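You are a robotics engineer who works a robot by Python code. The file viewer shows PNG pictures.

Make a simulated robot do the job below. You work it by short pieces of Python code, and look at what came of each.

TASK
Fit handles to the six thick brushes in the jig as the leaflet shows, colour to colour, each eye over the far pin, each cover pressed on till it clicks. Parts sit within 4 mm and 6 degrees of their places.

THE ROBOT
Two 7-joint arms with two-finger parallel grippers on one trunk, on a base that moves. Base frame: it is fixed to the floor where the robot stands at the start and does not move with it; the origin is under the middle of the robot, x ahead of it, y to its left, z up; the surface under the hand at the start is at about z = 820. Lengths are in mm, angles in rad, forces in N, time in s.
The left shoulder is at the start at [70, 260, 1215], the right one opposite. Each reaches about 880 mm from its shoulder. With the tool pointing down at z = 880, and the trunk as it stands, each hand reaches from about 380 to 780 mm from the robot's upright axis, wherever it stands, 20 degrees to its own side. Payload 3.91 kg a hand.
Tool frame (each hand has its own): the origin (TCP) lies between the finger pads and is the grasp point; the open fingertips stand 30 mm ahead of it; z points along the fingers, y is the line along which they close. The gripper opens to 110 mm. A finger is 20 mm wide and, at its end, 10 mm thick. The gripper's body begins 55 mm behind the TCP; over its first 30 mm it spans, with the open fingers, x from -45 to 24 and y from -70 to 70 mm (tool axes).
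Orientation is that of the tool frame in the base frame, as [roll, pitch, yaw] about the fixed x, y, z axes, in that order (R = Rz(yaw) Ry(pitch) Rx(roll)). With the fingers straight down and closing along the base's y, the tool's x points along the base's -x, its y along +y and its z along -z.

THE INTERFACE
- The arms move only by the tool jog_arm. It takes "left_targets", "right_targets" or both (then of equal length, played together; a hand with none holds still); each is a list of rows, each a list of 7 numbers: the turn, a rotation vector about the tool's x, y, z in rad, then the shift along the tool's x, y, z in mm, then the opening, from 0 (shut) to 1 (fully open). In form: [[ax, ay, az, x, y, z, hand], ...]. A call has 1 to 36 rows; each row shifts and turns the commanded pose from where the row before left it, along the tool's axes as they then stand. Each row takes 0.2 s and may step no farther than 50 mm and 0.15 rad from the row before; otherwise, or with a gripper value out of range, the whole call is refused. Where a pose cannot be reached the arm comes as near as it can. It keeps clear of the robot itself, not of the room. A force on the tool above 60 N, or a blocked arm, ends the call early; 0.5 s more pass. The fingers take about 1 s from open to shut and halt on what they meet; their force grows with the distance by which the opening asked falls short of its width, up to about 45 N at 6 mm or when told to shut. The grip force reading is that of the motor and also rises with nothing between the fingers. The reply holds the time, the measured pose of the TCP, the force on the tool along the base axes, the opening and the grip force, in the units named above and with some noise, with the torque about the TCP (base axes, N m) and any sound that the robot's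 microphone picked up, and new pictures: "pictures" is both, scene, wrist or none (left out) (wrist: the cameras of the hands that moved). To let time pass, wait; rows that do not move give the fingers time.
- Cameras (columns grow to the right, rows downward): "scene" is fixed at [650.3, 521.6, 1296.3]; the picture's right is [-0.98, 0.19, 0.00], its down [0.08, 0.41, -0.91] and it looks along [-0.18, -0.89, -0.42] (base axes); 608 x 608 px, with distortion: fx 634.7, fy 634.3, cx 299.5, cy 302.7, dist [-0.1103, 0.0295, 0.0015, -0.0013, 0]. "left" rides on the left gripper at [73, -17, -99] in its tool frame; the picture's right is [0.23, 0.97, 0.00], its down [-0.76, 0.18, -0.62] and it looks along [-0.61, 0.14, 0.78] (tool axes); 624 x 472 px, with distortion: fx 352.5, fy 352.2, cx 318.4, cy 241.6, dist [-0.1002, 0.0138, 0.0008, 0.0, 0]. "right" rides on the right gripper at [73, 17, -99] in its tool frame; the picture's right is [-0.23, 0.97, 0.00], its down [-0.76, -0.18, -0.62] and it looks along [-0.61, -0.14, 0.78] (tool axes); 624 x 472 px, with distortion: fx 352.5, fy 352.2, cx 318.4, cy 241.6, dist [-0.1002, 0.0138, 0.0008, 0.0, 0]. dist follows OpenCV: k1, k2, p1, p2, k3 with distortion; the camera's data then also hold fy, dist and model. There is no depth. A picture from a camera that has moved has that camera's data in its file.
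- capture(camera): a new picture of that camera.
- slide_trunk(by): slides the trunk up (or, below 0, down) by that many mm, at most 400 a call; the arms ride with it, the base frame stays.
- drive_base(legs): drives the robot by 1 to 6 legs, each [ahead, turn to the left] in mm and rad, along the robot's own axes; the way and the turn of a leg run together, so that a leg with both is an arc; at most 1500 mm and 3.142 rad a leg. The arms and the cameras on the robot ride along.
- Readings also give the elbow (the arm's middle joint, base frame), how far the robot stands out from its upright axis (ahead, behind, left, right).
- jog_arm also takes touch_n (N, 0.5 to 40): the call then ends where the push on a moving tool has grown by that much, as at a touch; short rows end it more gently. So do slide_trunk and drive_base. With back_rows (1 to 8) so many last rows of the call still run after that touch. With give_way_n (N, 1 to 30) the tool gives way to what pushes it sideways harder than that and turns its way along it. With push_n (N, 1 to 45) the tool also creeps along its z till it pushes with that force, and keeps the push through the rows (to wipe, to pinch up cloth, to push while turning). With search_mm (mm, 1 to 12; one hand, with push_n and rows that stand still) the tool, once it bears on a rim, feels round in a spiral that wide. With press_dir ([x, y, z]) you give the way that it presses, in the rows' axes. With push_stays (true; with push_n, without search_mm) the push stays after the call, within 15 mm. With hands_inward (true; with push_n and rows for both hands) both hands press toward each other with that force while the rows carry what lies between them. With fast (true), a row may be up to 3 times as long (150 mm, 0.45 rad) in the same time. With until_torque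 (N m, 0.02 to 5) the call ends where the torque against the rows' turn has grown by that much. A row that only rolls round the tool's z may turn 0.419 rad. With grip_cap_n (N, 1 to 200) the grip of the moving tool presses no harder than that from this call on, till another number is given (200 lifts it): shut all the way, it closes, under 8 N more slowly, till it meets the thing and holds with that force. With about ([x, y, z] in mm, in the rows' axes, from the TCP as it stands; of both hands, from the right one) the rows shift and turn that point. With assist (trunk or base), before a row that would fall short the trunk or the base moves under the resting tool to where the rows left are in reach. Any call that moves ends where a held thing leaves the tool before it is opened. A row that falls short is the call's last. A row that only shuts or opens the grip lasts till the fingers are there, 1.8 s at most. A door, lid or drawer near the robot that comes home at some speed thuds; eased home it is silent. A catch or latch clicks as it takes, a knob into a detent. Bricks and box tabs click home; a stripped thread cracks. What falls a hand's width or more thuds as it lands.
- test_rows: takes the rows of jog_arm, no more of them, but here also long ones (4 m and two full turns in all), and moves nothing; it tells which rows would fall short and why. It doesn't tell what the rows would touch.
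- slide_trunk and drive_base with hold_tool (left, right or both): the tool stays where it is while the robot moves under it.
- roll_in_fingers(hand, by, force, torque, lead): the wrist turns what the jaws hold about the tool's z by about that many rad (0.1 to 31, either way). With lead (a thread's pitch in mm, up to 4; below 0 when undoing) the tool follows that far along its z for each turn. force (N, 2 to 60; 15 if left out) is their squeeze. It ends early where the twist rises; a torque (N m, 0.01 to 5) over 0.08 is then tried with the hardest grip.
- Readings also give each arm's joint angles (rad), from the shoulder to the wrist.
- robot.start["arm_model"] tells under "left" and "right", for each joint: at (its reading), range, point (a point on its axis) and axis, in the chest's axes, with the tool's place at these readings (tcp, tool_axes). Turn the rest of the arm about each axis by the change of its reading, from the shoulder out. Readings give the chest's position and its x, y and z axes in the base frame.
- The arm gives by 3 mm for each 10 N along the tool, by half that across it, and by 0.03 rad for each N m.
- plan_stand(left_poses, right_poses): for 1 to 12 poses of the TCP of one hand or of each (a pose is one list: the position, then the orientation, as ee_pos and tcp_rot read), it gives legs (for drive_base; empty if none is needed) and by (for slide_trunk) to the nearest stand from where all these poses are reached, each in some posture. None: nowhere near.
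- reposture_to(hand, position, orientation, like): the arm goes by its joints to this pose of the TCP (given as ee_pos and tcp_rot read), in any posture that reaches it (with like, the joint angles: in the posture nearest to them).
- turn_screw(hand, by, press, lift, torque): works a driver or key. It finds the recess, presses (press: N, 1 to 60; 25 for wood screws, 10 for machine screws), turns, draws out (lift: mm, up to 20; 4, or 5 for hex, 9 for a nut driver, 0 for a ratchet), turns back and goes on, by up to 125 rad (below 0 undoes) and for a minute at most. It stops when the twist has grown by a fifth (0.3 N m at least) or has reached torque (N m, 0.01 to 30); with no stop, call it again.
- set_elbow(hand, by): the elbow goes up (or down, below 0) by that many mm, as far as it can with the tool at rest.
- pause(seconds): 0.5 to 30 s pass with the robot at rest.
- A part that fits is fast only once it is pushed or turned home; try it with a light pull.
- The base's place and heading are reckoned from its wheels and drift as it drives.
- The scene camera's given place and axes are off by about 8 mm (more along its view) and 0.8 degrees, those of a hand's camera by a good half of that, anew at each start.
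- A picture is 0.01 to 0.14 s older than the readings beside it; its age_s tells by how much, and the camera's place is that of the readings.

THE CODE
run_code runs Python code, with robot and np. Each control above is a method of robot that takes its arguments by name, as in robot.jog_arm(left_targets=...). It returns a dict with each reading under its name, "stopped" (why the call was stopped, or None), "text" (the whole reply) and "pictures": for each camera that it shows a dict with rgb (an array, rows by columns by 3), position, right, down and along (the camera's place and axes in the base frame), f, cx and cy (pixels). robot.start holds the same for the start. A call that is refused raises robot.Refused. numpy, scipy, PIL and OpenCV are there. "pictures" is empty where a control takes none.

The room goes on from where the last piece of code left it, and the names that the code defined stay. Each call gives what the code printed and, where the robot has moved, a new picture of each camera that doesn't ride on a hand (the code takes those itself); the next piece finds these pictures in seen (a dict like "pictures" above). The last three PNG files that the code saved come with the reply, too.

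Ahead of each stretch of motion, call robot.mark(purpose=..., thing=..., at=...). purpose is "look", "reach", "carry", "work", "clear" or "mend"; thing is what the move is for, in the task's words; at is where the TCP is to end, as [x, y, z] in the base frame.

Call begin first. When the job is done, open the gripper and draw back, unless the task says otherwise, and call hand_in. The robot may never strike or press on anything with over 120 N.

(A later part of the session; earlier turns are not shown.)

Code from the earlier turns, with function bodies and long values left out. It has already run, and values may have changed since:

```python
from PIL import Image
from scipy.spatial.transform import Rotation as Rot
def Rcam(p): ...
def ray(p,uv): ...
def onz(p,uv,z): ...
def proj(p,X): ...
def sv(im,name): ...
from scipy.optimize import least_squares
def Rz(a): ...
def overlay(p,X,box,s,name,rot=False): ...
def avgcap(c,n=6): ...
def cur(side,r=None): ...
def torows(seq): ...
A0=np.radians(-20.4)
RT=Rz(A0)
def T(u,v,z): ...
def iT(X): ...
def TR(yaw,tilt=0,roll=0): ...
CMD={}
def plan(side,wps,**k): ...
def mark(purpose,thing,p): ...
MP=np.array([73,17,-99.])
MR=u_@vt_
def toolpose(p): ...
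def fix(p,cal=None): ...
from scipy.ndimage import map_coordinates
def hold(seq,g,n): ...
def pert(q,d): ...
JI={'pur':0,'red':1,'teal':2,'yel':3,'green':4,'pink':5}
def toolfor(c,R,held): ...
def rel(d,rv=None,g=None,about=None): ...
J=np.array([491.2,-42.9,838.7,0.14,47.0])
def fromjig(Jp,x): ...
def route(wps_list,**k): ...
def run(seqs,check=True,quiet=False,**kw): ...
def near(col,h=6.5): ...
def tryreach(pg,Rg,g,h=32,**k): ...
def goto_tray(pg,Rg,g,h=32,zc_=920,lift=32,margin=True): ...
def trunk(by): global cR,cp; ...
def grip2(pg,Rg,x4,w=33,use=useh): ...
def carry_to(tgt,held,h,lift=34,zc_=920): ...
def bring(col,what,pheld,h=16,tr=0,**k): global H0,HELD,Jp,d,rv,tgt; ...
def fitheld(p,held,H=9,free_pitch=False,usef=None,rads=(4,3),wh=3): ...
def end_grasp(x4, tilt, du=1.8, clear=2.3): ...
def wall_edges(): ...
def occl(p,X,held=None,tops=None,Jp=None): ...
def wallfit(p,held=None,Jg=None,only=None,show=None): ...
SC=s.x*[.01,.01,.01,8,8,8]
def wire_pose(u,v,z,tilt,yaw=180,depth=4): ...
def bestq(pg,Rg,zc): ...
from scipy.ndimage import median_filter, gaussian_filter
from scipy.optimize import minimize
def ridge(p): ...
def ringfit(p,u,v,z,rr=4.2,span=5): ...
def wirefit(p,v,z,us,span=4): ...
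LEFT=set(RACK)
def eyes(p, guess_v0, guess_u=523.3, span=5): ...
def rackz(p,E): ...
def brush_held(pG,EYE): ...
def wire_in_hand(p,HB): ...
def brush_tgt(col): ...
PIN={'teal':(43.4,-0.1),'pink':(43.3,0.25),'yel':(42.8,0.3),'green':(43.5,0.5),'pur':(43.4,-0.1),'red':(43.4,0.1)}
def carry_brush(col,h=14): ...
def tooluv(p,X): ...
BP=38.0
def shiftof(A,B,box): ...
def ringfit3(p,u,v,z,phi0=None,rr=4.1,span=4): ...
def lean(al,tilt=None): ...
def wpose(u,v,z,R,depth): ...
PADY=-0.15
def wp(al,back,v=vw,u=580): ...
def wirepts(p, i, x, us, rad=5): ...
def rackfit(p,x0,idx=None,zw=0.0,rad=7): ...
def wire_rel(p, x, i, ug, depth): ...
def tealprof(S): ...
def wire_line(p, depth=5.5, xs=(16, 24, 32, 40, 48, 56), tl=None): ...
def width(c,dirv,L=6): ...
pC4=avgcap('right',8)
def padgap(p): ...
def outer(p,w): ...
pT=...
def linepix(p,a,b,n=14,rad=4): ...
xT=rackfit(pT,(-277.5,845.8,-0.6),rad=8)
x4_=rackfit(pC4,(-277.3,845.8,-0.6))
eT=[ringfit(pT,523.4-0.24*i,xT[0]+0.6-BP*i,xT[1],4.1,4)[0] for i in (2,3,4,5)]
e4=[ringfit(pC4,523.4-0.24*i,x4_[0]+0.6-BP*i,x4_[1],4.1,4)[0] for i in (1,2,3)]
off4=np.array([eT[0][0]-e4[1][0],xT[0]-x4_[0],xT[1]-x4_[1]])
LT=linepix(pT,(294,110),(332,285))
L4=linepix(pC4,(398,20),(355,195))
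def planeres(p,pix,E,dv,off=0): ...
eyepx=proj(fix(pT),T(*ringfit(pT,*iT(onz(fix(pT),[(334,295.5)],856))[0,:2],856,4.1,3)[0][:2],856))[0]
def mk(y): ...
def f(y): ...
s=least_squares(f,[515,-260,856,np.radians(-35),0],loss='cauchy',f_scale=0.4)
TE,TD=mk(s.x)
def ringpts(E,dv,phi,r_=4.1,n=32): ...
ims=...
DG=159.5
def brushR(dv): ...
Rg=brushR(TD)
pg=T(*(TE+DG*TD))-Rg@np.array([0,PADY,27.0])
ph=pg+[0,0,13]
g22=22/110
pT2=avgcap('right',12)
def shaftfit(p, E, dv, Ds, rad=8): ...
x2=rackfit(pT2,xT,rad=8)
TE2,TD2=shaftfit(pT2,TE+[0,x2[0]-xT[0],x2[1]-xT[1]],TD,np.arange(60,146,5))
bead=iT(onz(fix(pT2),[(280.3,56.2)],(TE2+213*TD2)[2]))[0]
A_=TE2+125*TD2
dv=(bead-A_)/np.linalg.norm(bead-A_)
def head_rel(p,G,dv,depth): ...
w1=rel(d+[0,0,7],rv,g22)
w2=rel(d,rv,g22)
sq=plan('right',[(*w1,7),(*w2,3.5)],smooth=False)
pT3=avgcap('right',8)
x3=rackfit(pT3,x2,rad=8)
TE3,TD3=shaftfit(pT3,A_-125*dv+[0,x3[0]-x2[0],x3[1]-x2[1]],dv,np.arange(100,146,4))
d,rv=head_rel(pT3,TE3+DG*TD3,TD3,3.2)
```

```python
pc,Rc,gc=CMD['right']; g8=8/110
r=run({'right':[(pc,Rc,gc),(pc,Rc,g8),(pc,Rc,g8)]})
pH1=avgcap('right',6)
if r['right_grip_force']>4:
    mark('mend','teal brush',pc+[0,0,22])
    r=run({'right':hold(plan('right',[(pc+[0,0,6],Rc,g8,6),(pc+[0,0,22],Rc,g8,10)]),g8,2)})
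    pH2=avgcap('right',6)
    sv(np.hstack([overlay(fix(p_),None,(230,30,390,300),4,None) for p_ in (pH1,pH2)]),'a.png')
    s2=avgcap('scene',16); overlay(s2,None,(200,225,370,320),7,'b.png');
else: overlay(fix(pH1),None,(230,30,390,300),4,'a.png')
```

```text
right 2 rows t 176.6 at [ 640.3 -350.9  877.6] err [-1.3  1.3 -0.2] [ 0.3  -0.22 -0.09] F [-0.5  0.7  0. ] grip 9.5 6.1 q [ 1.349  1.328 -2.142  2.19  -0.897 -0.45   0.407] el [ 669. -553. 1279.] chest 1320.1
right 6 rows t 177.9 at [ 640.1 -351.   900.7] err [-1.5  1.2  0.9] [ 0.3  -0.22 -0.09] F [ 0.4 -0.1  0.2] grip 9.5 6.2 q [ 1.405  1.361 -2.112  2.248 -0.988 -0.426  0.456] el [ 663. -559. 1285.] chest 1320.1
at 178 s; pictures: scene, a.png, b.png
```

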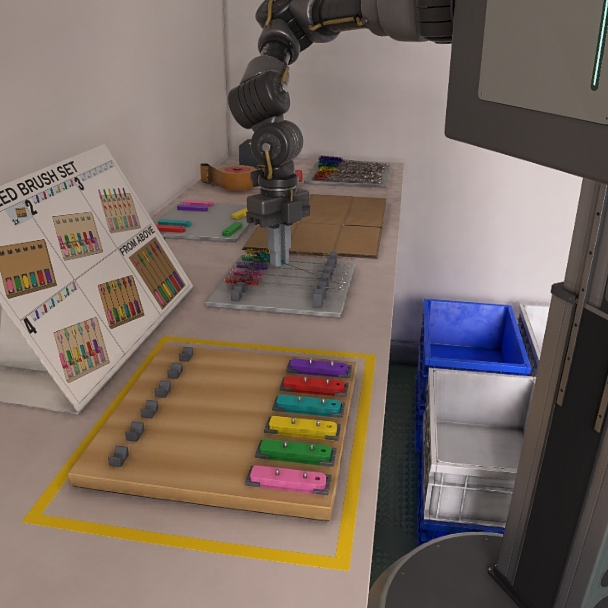

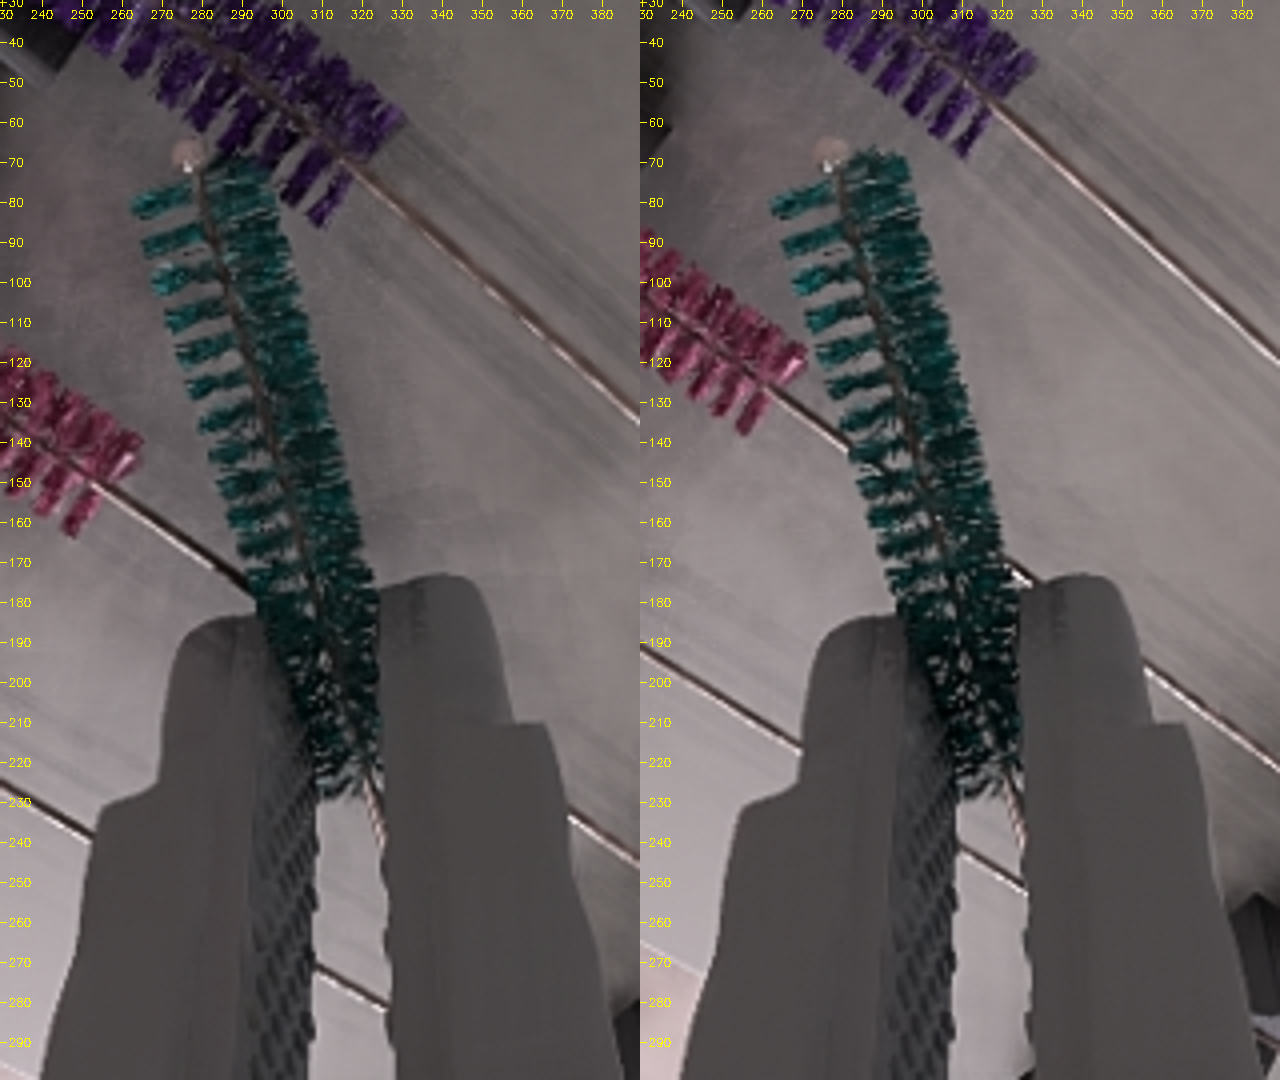

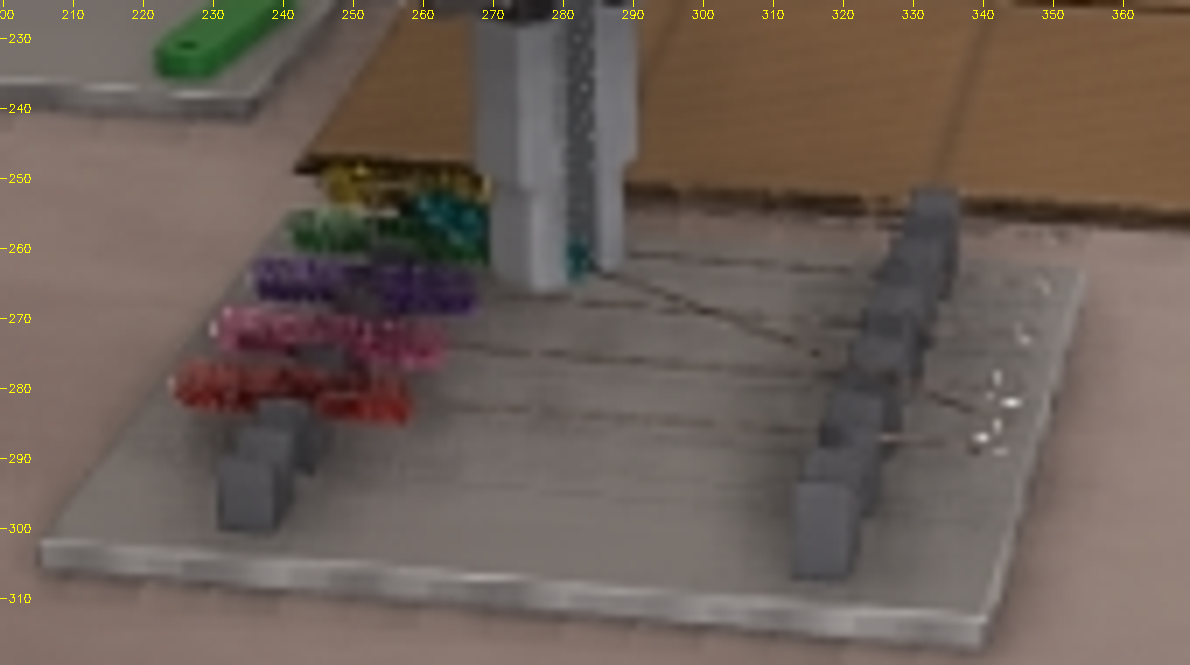

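```python
def held_from(p,E,dv):
    t,Rt=toolpose(p); e=Rt.T@(T(*E)-t); xb=(Rt.T@T(*dv))*[1,0,1]; xb/=np.linalg.norm(xb); yb=np.array([0,-1.,0])
    return np.array([e[0],PADY,e[2]]),np.c_[xb,yb,np.cross(xb,yb)]
HB=held_from(pT3,TE3,TD3); print(HB)
ZE=9.8
def brush_goal(col,al=0):
    Rb=Rz(A0+np.radians(J[3]))@Rot.from_euler('x',np.radians(al)).as_matrix()
    return toolfor(fromjig(J,[PIN[col][0],47*JI[col]+PIN[col][1],ZE]),Rb,HB)
pt,Rt=brush_goal('teal',-15); b_=iT(pt); print(b_)
pc,Rc,gc=CMD['right']
def at(s): return Rc@Rot.from_rotvec(s*Rot.from_matrix(Rc.T@Rt).as_rotvec()).as_matrix()
sqR=plan('right',[(T(668,-270,912),at(0.45),g8),(T(690,-130,912),at(0.9),g8),(T(b_[0],b_[1]-12,908),Rt,g8),(pt+[0,0,24],Rt,g8,14),(pt+[0,0,11],Rt,g8,7)],vmax=40)
pl0,Rl0=cur('left'); print(iT(CMD['left'][0]),iT(pl0))
PL=T(510,80,1000); RL=TR(0)
sqL=plan('left',[(PL,RL,1.0)])
print(len(sqR),len(sqL))
n=max(len(sqR),len(sqL))+2
rows={s:torows(hold(q_,q_[-1][2],n-len(q_))) for s,q_ in (('right',sqR),('left',sqL))}
print(robot.test_rows(left_targets=rows['left'],right_targets=rows['right'])['text'])
```

```text
(array([-159.637,   -0.15 ,   26.831]), array([[ 1.   ,  0.   , -0.001],
       [ 0.   , -1.   , -0.   ],
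       [-0.001,  0.   , -1.   ]]))
[694.021  58.248 874.278]
[ 252.177  399.455 1198.4  ] [ 252.33   399.618 1198.3  ]
18 16
left hand would fall short: row 13, 14, 15 (row 13: joint 3, 7 at its end (1 is at the shoulder); short by 5.0 mm and 0.035 rad; another posture of the arm reaches the last pose; with assist the robot looks for a place from which the rows are in reach)
at 178 s; pictures: scene
```

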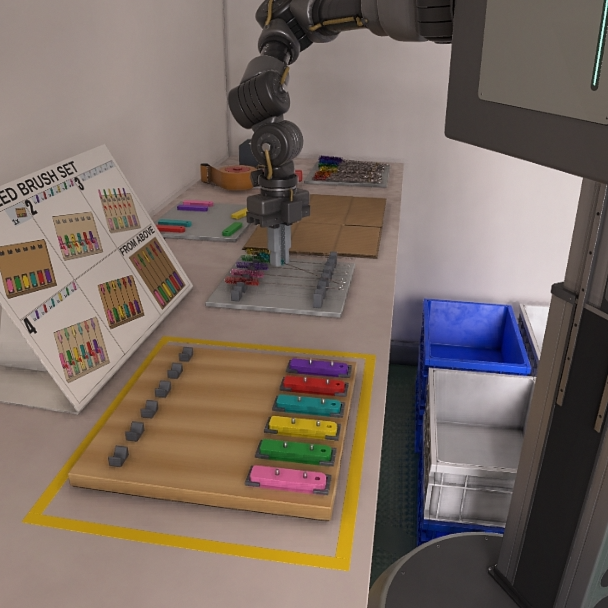

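```python
print(MP,MR)
MPL=np.array([73,-17,-99.]); pl_=robot.capture(camera='left')['pictures']['left']; tl0,Rl0=cur('left'); MRL=Rl0.T@Rcam(pl_); print(MRL)
def leftview(P_,R_):
    q=dict(pl_); q['position']=P_+R_@MPL; q['right'],q['down'],q['along']=(R_@MRL).T; return q
def leftvis(P_,R_,X):
    q=leftview(P_,R_); uu=proj(q,X); ok=(uu[:,0]>6)&(uu[:,0]<618)&(uu[:,1]>6)&(uu[:,1]<466)
    o=q['position']; s=np.linspace(0,0.985,200); Pz=((o+s[None,:,None]*(X-o)[:,None])-P_)@R_
    bad=((np.abs(Pz[...,0])<14)&(np.abs(Pz[...,1])>52)&(np.abs(Pz[...,1])<75)&(Pz[...,2]<32)).any(1)|((Pz[...,0]<27)&(Pz[...,2]<-52)&(np.abs(Pz[...,1])<72)).any(1)
    return ok&~bad
Xp_=np.array([fromjig(J,[x,47*i+y,z]) for i in range(6) for x in (13,32,43,55) for y in (-8,8) for z in (9,22)]); Xw=np.array([fromjig(J,[x,47*i,12]) for i in range(6) for x in np.arange(55,130,10)])
res=[]
for yw in (12,20,30,45):
  for z in (1000,1030):
    for u in (480,500,520):
      for v in (40,60,80,100,120):
        P_=T(u,v,z); R_=TR(yw); a=leftvis(P_,R_,Xp_).mean(); b=leftvis(P_,R_,Xw).mean(); res.append((a,round(b,2),yw,u,v,z))
res.sort(reverse=True); print(res[:14])
for a,b,yw,u,v,z in res[:14]:
    sq_=plan('left',[(T(u,v,z),TR(yw),1.0)]); print(yw,u,v,z,robot.test_rows(left_targets=torows(sq_))['text'][:110])
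```

```text
[ 73.  17. -99.] [[-0.226 -0.763 -0.606]
 [ 0.974 -0.177 -0.141]
 [ 0.    -0.622  0.783]]
[[ 0.229 -0.762 -0.606]
 [ 0.973  0.179  0.142]
 [ 0.    -0.622  0.783]]
[(np.float64(1.0), np.float64(0.9), 30, 480, 60, 1030), (np.float64(1.0), np.float64(0.88), 20, 480, 100, 1030), (np.float64(1.0), np.float64(0.85), 12, 500, 100, 1030), (np.float64(1.0), np.float64(0.83), 30, 480, 60, 1000), (np.float64(1.0), np.float64(0.83), 20, 480, 80, 1030), (np.float64(1.0), np.float64(0.83), 20, 480, 60, 1030), (np.float64(1.0), np.float64(0.83), 12, 500, 100, 1000), (np.float64(1.0), np.float64(0.83), 12, 500, 80, 1030), (np.float64(1.0), np.float64(0.83), 12, 480, 120, 1030), (np.float64(1.0), np.float64(0.81), 20, 480, 100, 1000), (np.float64(1.0), np.float64(0.77), 12, 480, 100, 1030), (np.float64(1.0), np.float64(0.75), 12, 480, 80, 1030), (np.float64(0.9895833333333334), np.float64(0.92), 20, 500, 60, 1030), (np.float64(0.9895833333333334), np.float64(0.9), 30, 480, 40, 1030)]
30 480 60 1030 every row is in reach
20 480 100 1030 every row is in reach
12 500 100 1030 every row is in reach
30 480 60 1000 every row is in reach
20 480 80 1030 every row is in reach
20 480 60 1030 every row is in reach
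12 500 100 1000 every row is in reach
12 500 80 1030 every row is in reach
12 480 120 1030 left hand would fall short: row 13 (row 13: joint 3, 7 at its end (1 is at the shoulder); short by 4.0 mm and 
20 480 100 1000 every row is in reach
12 480 100 1030 every row is in reach
12 480 80 1030 every row is in reach
20 500 60 1030 every row is in reach
30 480 40 1030 every row is in reach
at 178 s; pictures: scene
```

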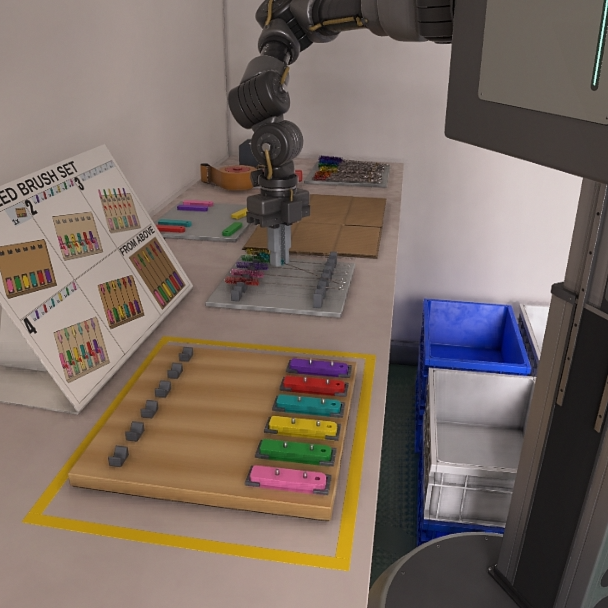

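```python
PL=T(480,100,1000); RL=TR(20)
sqL=plan('left',[(PL,RL,1.0)])
mark('carry','teal brush',pt+[0,0,11])
run({'right':hold(sqR,g8,3),'left':sqL})
pL=avgcap('left',12); Image.fromarray(pL['rgb']).resize((1248,944),Image.BICUBIC).save('a.png')
pR=avgcap('right',8); Image.fromarray(pR['rgb']).resize((1248,944),Image.BICUBIC).save('b.png')
sJ=avgcap('scene',16); overlay(sJ,None,(110,340,370,460),5,'c.png');
```

```text
right 20 rows t 182.0 at [691.   59.7 886.7] err [-3.   1.5  1.4] [ 0.36 -0.01 -0.01] F [-0.4 -0.6 -0.3] grip 9.5 5.9 q [ 1.463 -0.017 -2.143  1.054 -1.272  0.211  0.136] el [ 659.  -76. 1259.] chest 1318.0
left 20 rows t 182.0 at [480.1 101.1 999. ] err [ 0.1  1.1 -1. ] [-0.16  0.18  0.08] F [ 0.2  0.5 -0.1] grip 110.0 0.1 q [ 1.812 -0.044 -2.091  1.977 -0.993  0.028 -3.004] el [ 406.  283. 1392.] chest 1318.0
at 182 s; pictures: scene, a.png, b.png, c.png
```

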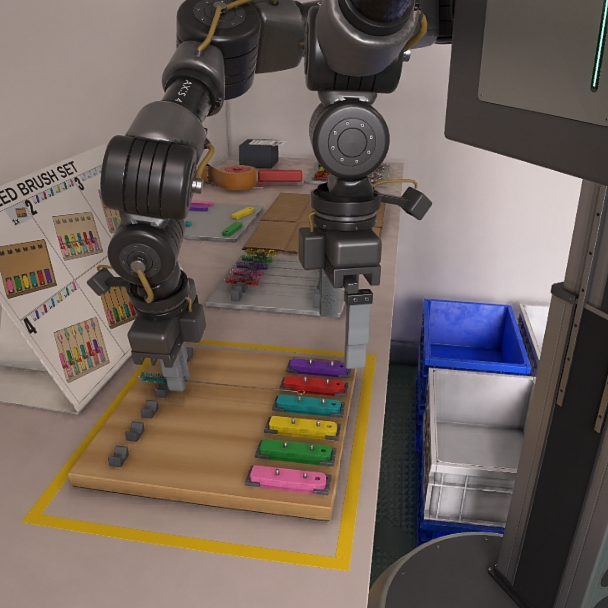

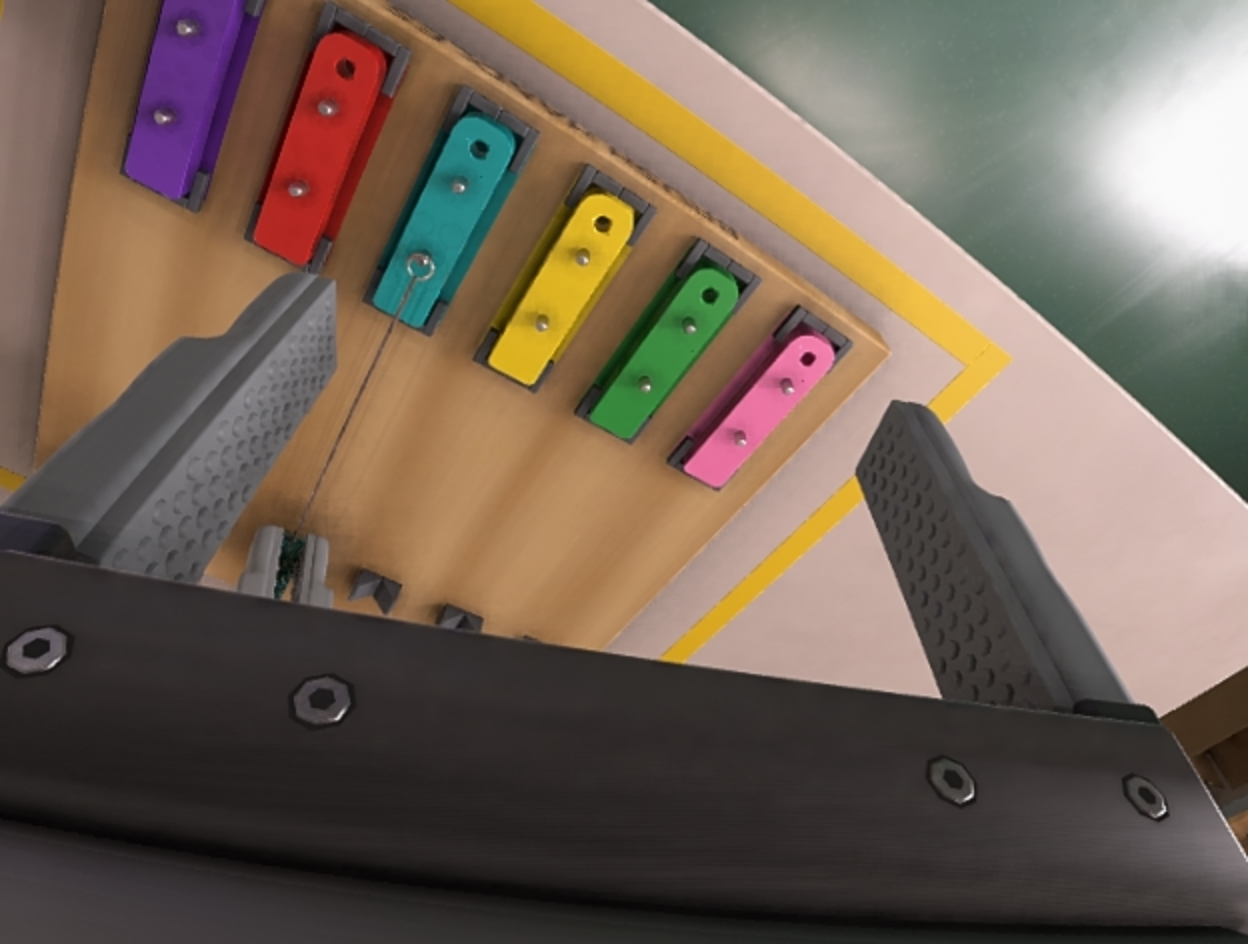

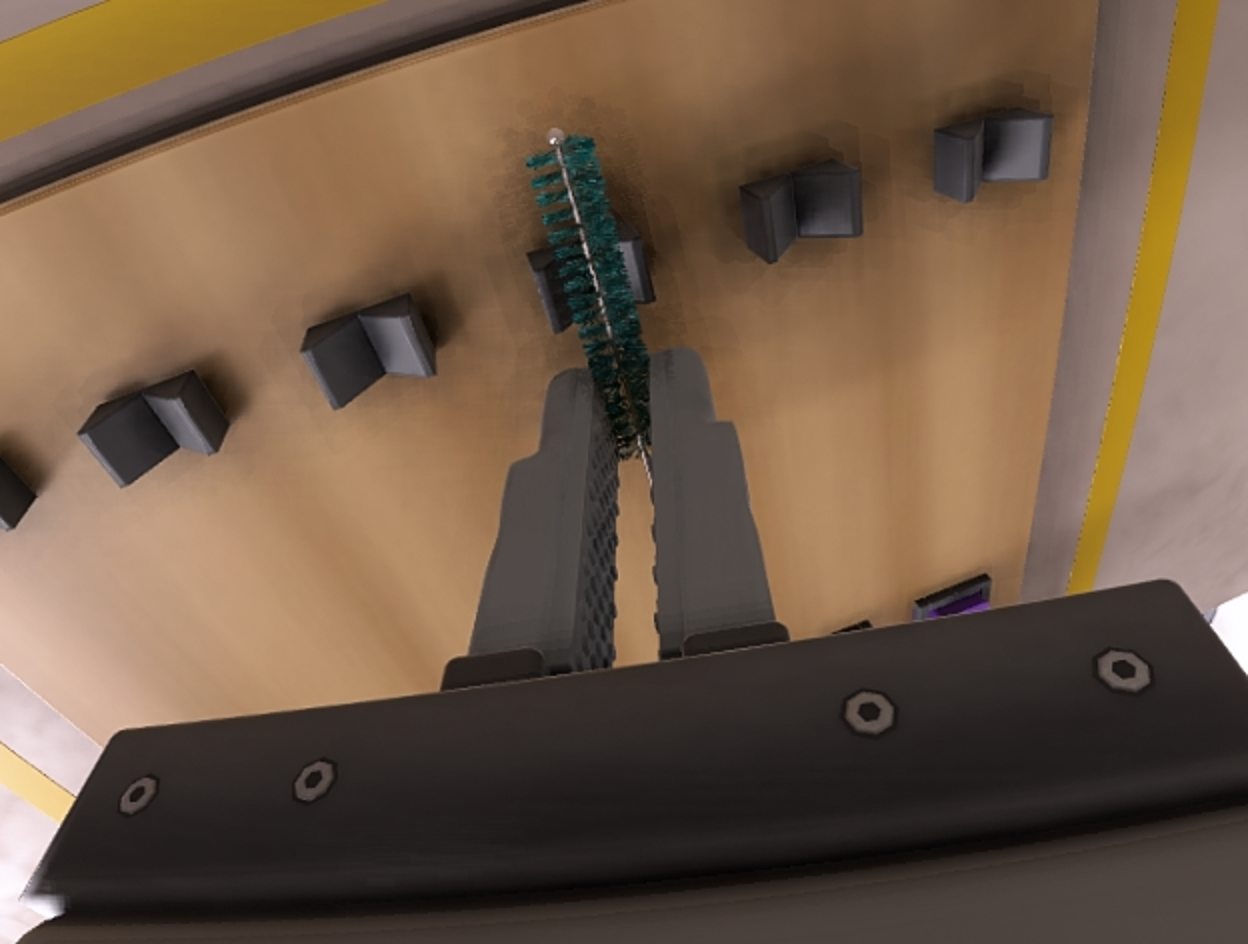

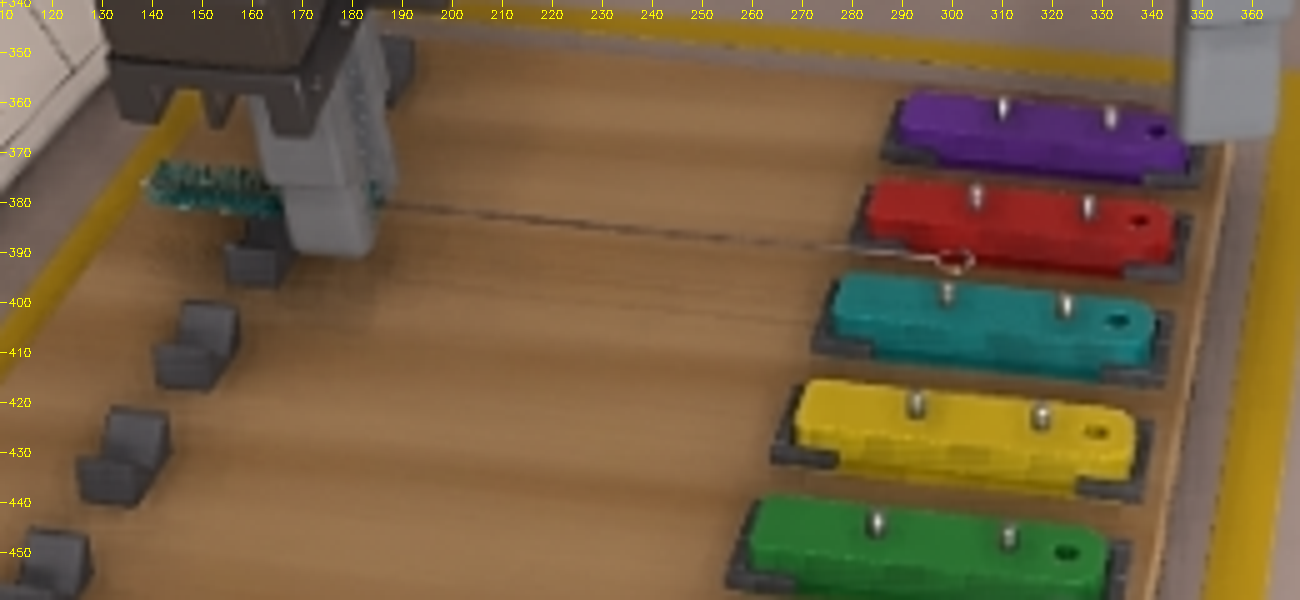

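```python
COLS={v:k for k,v in JI.items()}
def jp(x,y,z): return fromjig(J,[x,y,z])
def pinxyz(i,far): 
    c=PIN[COLS[i]]; return (c[0] if far else c[0]-30.2,47*i+c[1],12.0)
def pincent(p,q,X,rad):
    im=p['rgb'].astype(float); c=proj(q,X)[0]
    for it,r_ in enumerate((rad*1.9,rad*1.2,rad,rad)):
        yy,xx=np.mgrid[int(c[1])-14:int(c[1])+15,int(c[0])-14:int(c[0])+15]; ok=(yy>=0)&(xx>=0)&(yy<im.shape[0])&(xx<im.shape[1]); yy,xx=yy[ok],xx[ok]; px=im[yy,xx]
        s=np.ptp(px,axis=1)/(px.max(1)+1); rr=np.hypot(xx-c[0],yy-c[1]); bg=np.percentile(s[rr<r_*1.3],70); fg=s[rr<r_].min()
        w=np.clip((bg-s)/(bg-fg)-0.3,0,0.45)*(rr<r_); c=np.array([(w*xx).sum(),(w*yy).sum()])/w.sum()
    return c
def calib(p,q0,rad,skip=(),x0=None):
    x=np.zeros(6) if x0 is None else x0.copy(); keys=[(i,f_) for i in range(6) for f_ in (0,1) if (i,f_) not in skip]; X=np.array([jp(*pinxyz(*k)) for k in keys])
    for it in range(2):
        C=np.array([pincent(p,pert(q0,x),X_,rad) for X_ in X])
        s=least_squares(lambda y:np.r_[(proj(pert(q0,y),X)-C).ravel(),y[:3]/0.01*0.2,y[3:]/5*0.2],x,loss='cauchy',f_scale=0.3); x=s.x
    print('cal',x,'res',np.abs(s.fun[:-6]).reshape(-1,2).max(1).round(2)); return x,dict(zip(keys,C))
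X=np.array([jp(*pinxyz(i,f_)) for i in range(6) for f_ in (0,1)]); print(proj(pL,X)[[2,3,6,7]],proj(pert(sJ,SC),X)[[2,3,6,7]])
```

```text
[[175.383  55.149]
 [160.258  94.554]
 [298.144 127.398]
 [277.746 159.497]] [[327.342 380.785]
 [304.677 378.712]
 [317.651 422.477]
 [292.549 419.933]]
at 182 s; pictures: none, as the robot has not moved
```

```python
clk={(0,0):(186,27),(0,1):(163,117),(1,0):(327,107),(1,1):(297,188),(2,0):(459,185),(3,0):(583,256),(3,1):(543,322),(4,0):(689,325),(4,1):(645,384),(5,0):(788,385),(5,1):(740,437)}
X=np.array([jp(*pinxyz(*k)) for k in clk]); C=np.array(list(clk.values()))/2-0.25
LC=least_squares(lambda y:np.r_[(proj(pert(pL,y),X)-C).ravel(),y[:3]/0.01*0.2,y[3:]/5*0.2],np.zeros(6)).x; print(LC)
LC,CL=calib(pL,pL,4.2,skip=[(2,1)],x0=LC); QL=pert(pL,LC)
SJ,CS=calib(sJ,sJ,3.6,x0=SC); QS=pert(sJ,SJ)
def jring(c,phi=0,r_=4.1,n=40,gap=0.25):
    t=np.linspace(gap,2*np.pi-gap,n); return np.array([jp(c[0]+r_*np.cos(a),c[1]+r_*np.sin(a)*np.cos(phi),c[2]+r_*np.sin(a)*np.sin(phi)) for a in t])
def two(pL,QL,sJ,QS,X,cen,name):
    cl=proj(QL,cen)[0].round().astype(int); cs=proj(QS,cen)[0].round().astype(int); ims=[]
    for p_,q_,c_ in ((pL,QL,cl),(sJ,QS,cs)):
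        q2=dict(q_); q2['rgb']=p_['rgb']; box=(c_[0]-18,c_[1]-18,c_[0]+18,c_[1]+18)
        ims.append(np.vstack([overlay(q2,None,box,14,None),overlay(q2,X,box,14,None)]))
    sv(np.hstack(ims),name)
def tri(pxL,pxS):
    s=least_squares(lambda y:np.r_[proj(QL,jp(*y))[0]-pxL,proj(QS,jp(*y))[0]-pxS],[43,94,20]); return s.x,s.fun
e,res=tri(np.array([420,266])/2-0.25,np.array([300.2,391.1])); print(e,res)
two(pL,QL,sJ,QS,np.r_[jring(e,n=14),[jp(*pinxyz(2,1))]],jp(*e),'a.png')
```

```text
[-0.    -0.     0.001  1.469  5.025 -8.222]
cal [ -0.009  -0.      0.001   1.369   6.931 -10.762] res [0.15 0.46 0.03 0.1  0.12 0.11 0.31 0.71 0.35 0.24 0.12]
cal [ 0.01  -0.004  0.008 -8.474 -1.608  2.467] res [0.06 0.08 0.69 1.61 0.37 0.14 5.38 5.99 0.05 0.16 0.18 0.65]
[41.1   94.609 21.555] [-0.199  0.259  0.508  0.323]
at 182 s; pictures: a.png
```

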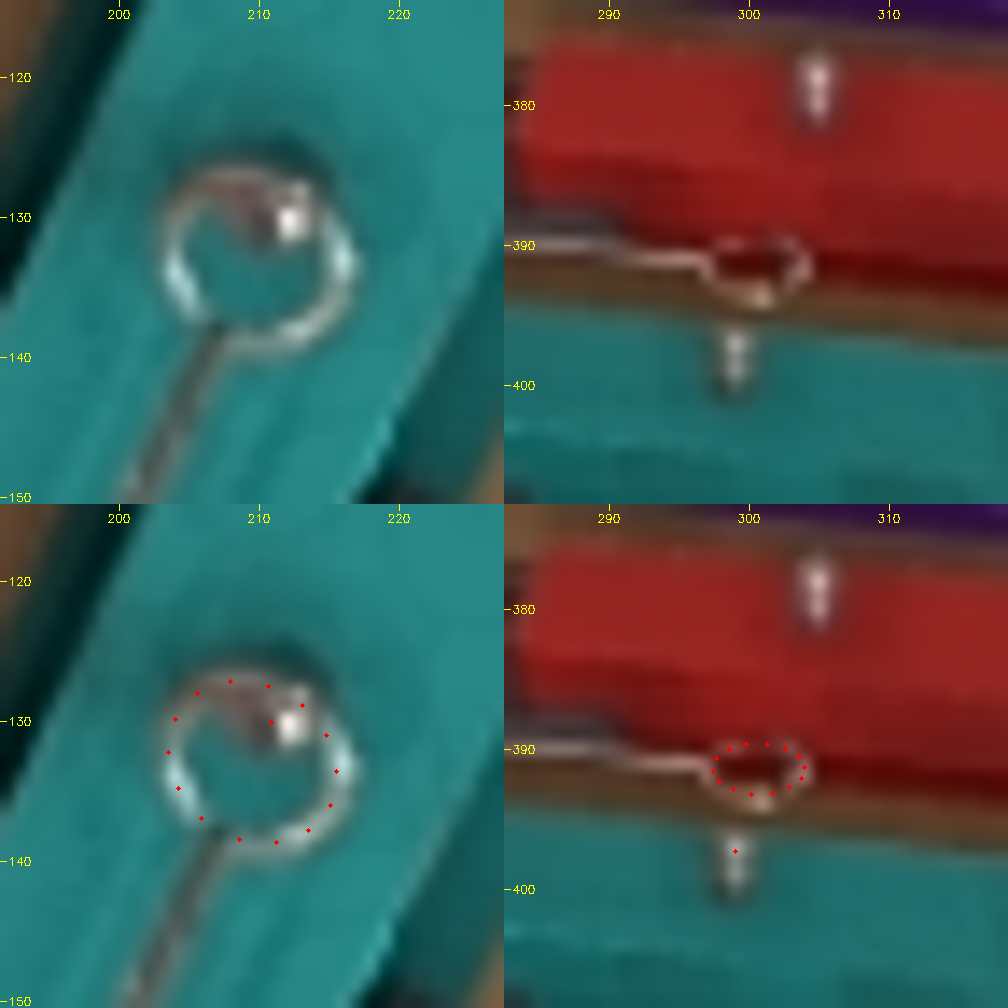

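```python
def eyefit(pL,QL,sJ,QS,e0,span=3.5):
    RL_,RS_=ridge(pL),ridge(sJ); Rj=Rz(A0+np.radians(J[3])); o=jp(0,0,0)
    t=np.linspace(0.4,2*np.pi-0.4,36); U=np.c_[np.cos(t),np.sin(t),0*t]; sh=np.c_[np.linspace(7,26,14),np.zeros((14,2))]
    def smp(Rg_,q,P_): uu=proj(q,P_@Rj.T+o); return map_coordinates(Rg_,[uu[:,1],uu[:,0]],order=1).mean()
    def sc(y):
        y=np.array(y); s=0
        for Rg_,q,w,nv in ((RL_,QL,1.0,np.array([0,1,0.])),(RS_,QS,0.8,np.array([0,0,1.5]))):
            s+=w*(smp(Rg_,q,y+4.2*U)-0.5*smp(Rg_,q,y+6.2*U))
            s+=w*0.6*(smp(Rg_,q,y+sh)-0.5*smp(Rg_,q,y+sh+1.6*nv)-0.5*smp(Rg_,q,y+sh-1.6*nv))
        return s
    g=np.arange(-span,span+.01,0.875); G=[np.array(e0)+(a,b,c) for a in g for b in g for c in g]; y=G[int(np.argmax([sc(y) for y in G]))]
    s=minimize(lambda y:-sc(y),y,method='Nelder-Mead',options=dict(xatol=0.01,fatol=1e-4,initial_simplex=y+np.r_[np.zeros((1,3)),0.4*np.eye(3)]))
    return s.x,-s.fun
print(eyefit(pL,QL,sJ,QS,(43.4,93.9,21)))
REFL=pL
def leftcal(p):
    # the left camera tied to the reference picture by the pins not in use
    q=dict(QL); q['rgb']=p['rgb']; keys=[(i,0) for i in range(6)]
    dlt=np.array([pincent(p,QL,jp(*pinxyz(*k)),4.2)-CL[k] for k in keys]); X=np.array([jp(*pinxyz(*k)) for k in keys]); base=proj(QL,X)
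    s=least_squares(lambda y:np.r_[(proj(pert(q,y),X)-base-dlt).ravel(),y[:3]/0.003*0.15,y[3:]/1.5*0.15],np.zeros(6),loss='cauchy',f_scale=0.2)
    return pert(q,s.x),np.median(dlt,0)
def watch(col,z,name='a.png',span=3.5):
    global pLw,sJw
    pLw=avgcap('left',8); sJw=avgcap('scene',14); q,dl=leftcal(pLw); i=JI[col]; tg=np.array([PIN[col][0],47*i+PIN[col][1],z])
    e,s=eyefit(pLw,q,sJw,QS,tg,span); print('eye',e.round(2),'off pin',(e-tg)[:2].round(2),'score',round(s,2),'left shift',dl.round(2))
    two(pLw,q,sJw,QS,np.r_[jring(e,n=14),[jp(*pinxyz(i,1))]],jp(*e),name); return e
def eye_move(col,e,z):
    return Rz(A0+np.radians(J[3]))@(np.array([PIN[col][0],47*JI[col]+PIN[col][1],z])-e)
e,_=eyefit(pL,QL,sJ,QS,(43.4,93.9,21))
w=rel(eye_move('teal',e,17.0)); mark('carry','teal brush',w[0])
run({'right':hold(plan('right',[(*w,3)],smooth=False),g8,3)})
e=watch('teal',17)
```

```text
(array([40.924, 94.724, 21.653]), np.float64(10.952056942814524))
right 5 rows t 183.1 at [694.2  57.7 883.4] err [-2.3  0.3  2.8] [ 0.36 -0.01 -0.01] F [-0.3  0.2  0.4] grip 9.5 6.3 q [ 1.454 -0.019 -2.152  1.033 -1.265  0.215  0.122] el [ 659.  -78. 1257.] chest 1318.0
eye [44.21 94.13 17.14] off pin [0.81 0.23] score 9.87 left shift [0.01 0.02]
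at 183 s; pictures: scene, a.png
```

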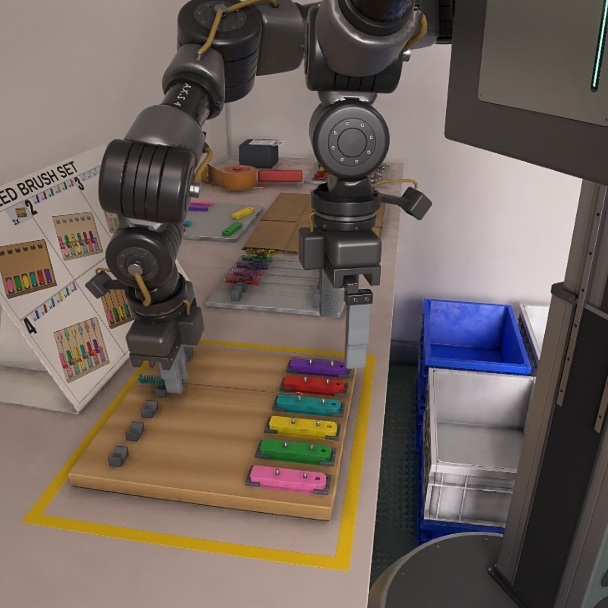

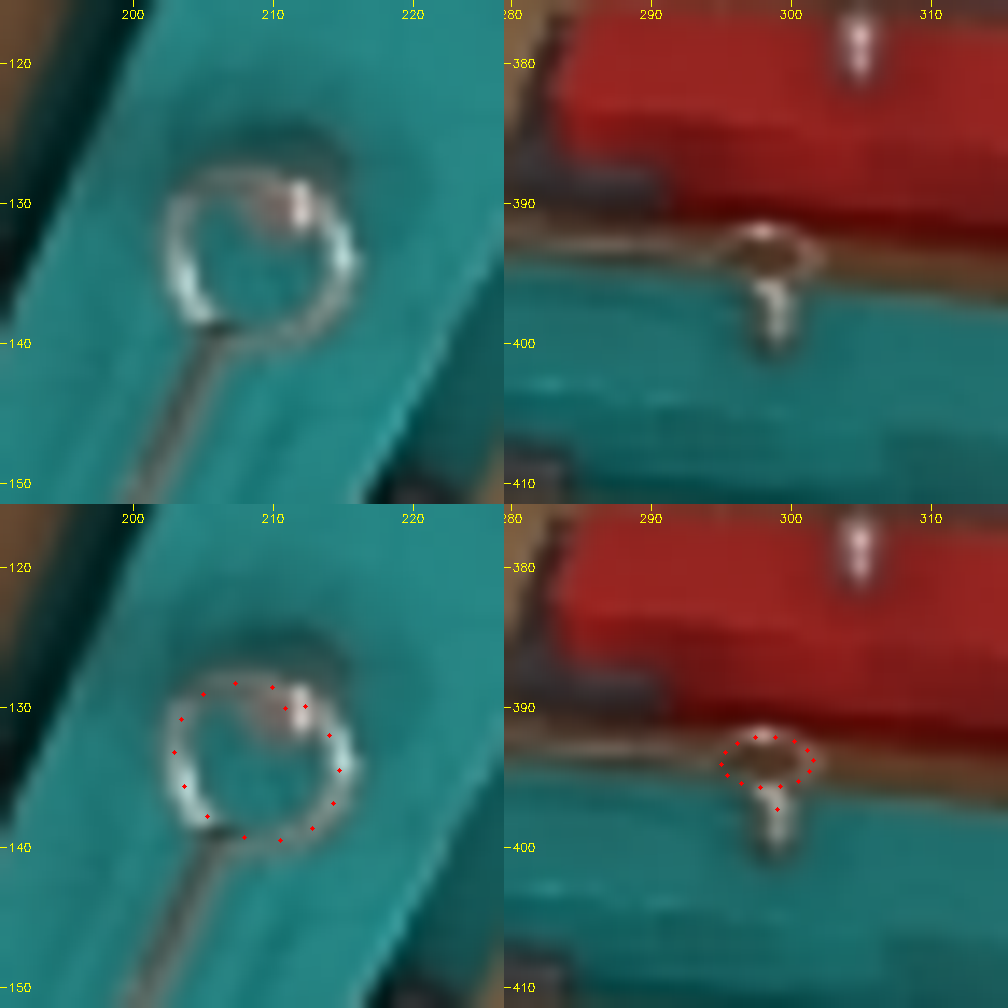

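```python
d=eye_move('teal',e,9.8); w1=rel(d*[1,1,0.15]); w=rel(d); mark('carry','teal brush',w[0])
run({'right':hold(plan('right',[(*w1,3),(*w,2.4)],smooth=False),g8,2)},touch_n=3)
e=watch('teal',10.5,span=1.75)
pR2=avgcap('right',8); sv(np.hstack([overlay(fix(p_),None,(230,40,390,260),4,None) for p_ in (pR,pR2)]),'b.png')
overlay(sJw,None,(110,340,370,460),5,'c.png');
```

```text
right 6 rows t 184.5 at [692.6  57.7 875.4] err [-3.   0.5  2.1] [ 0.36 -0.01 -0.01] F [ 0.3 -0.1  0.2] grip 9.5 5.8 q [ 1.438 -0.026 -2.159  1.014 -1.257  0.213  0.115] el [ 657.  -77. 1251.] chest 1318.0
eye [43.82 93.74  9.14] off pin [ 0.42 -0.16] score 9.79 left shift [0.13 0.03]
at 185 s; pictures: scene, a.png, b.png, c.png
```

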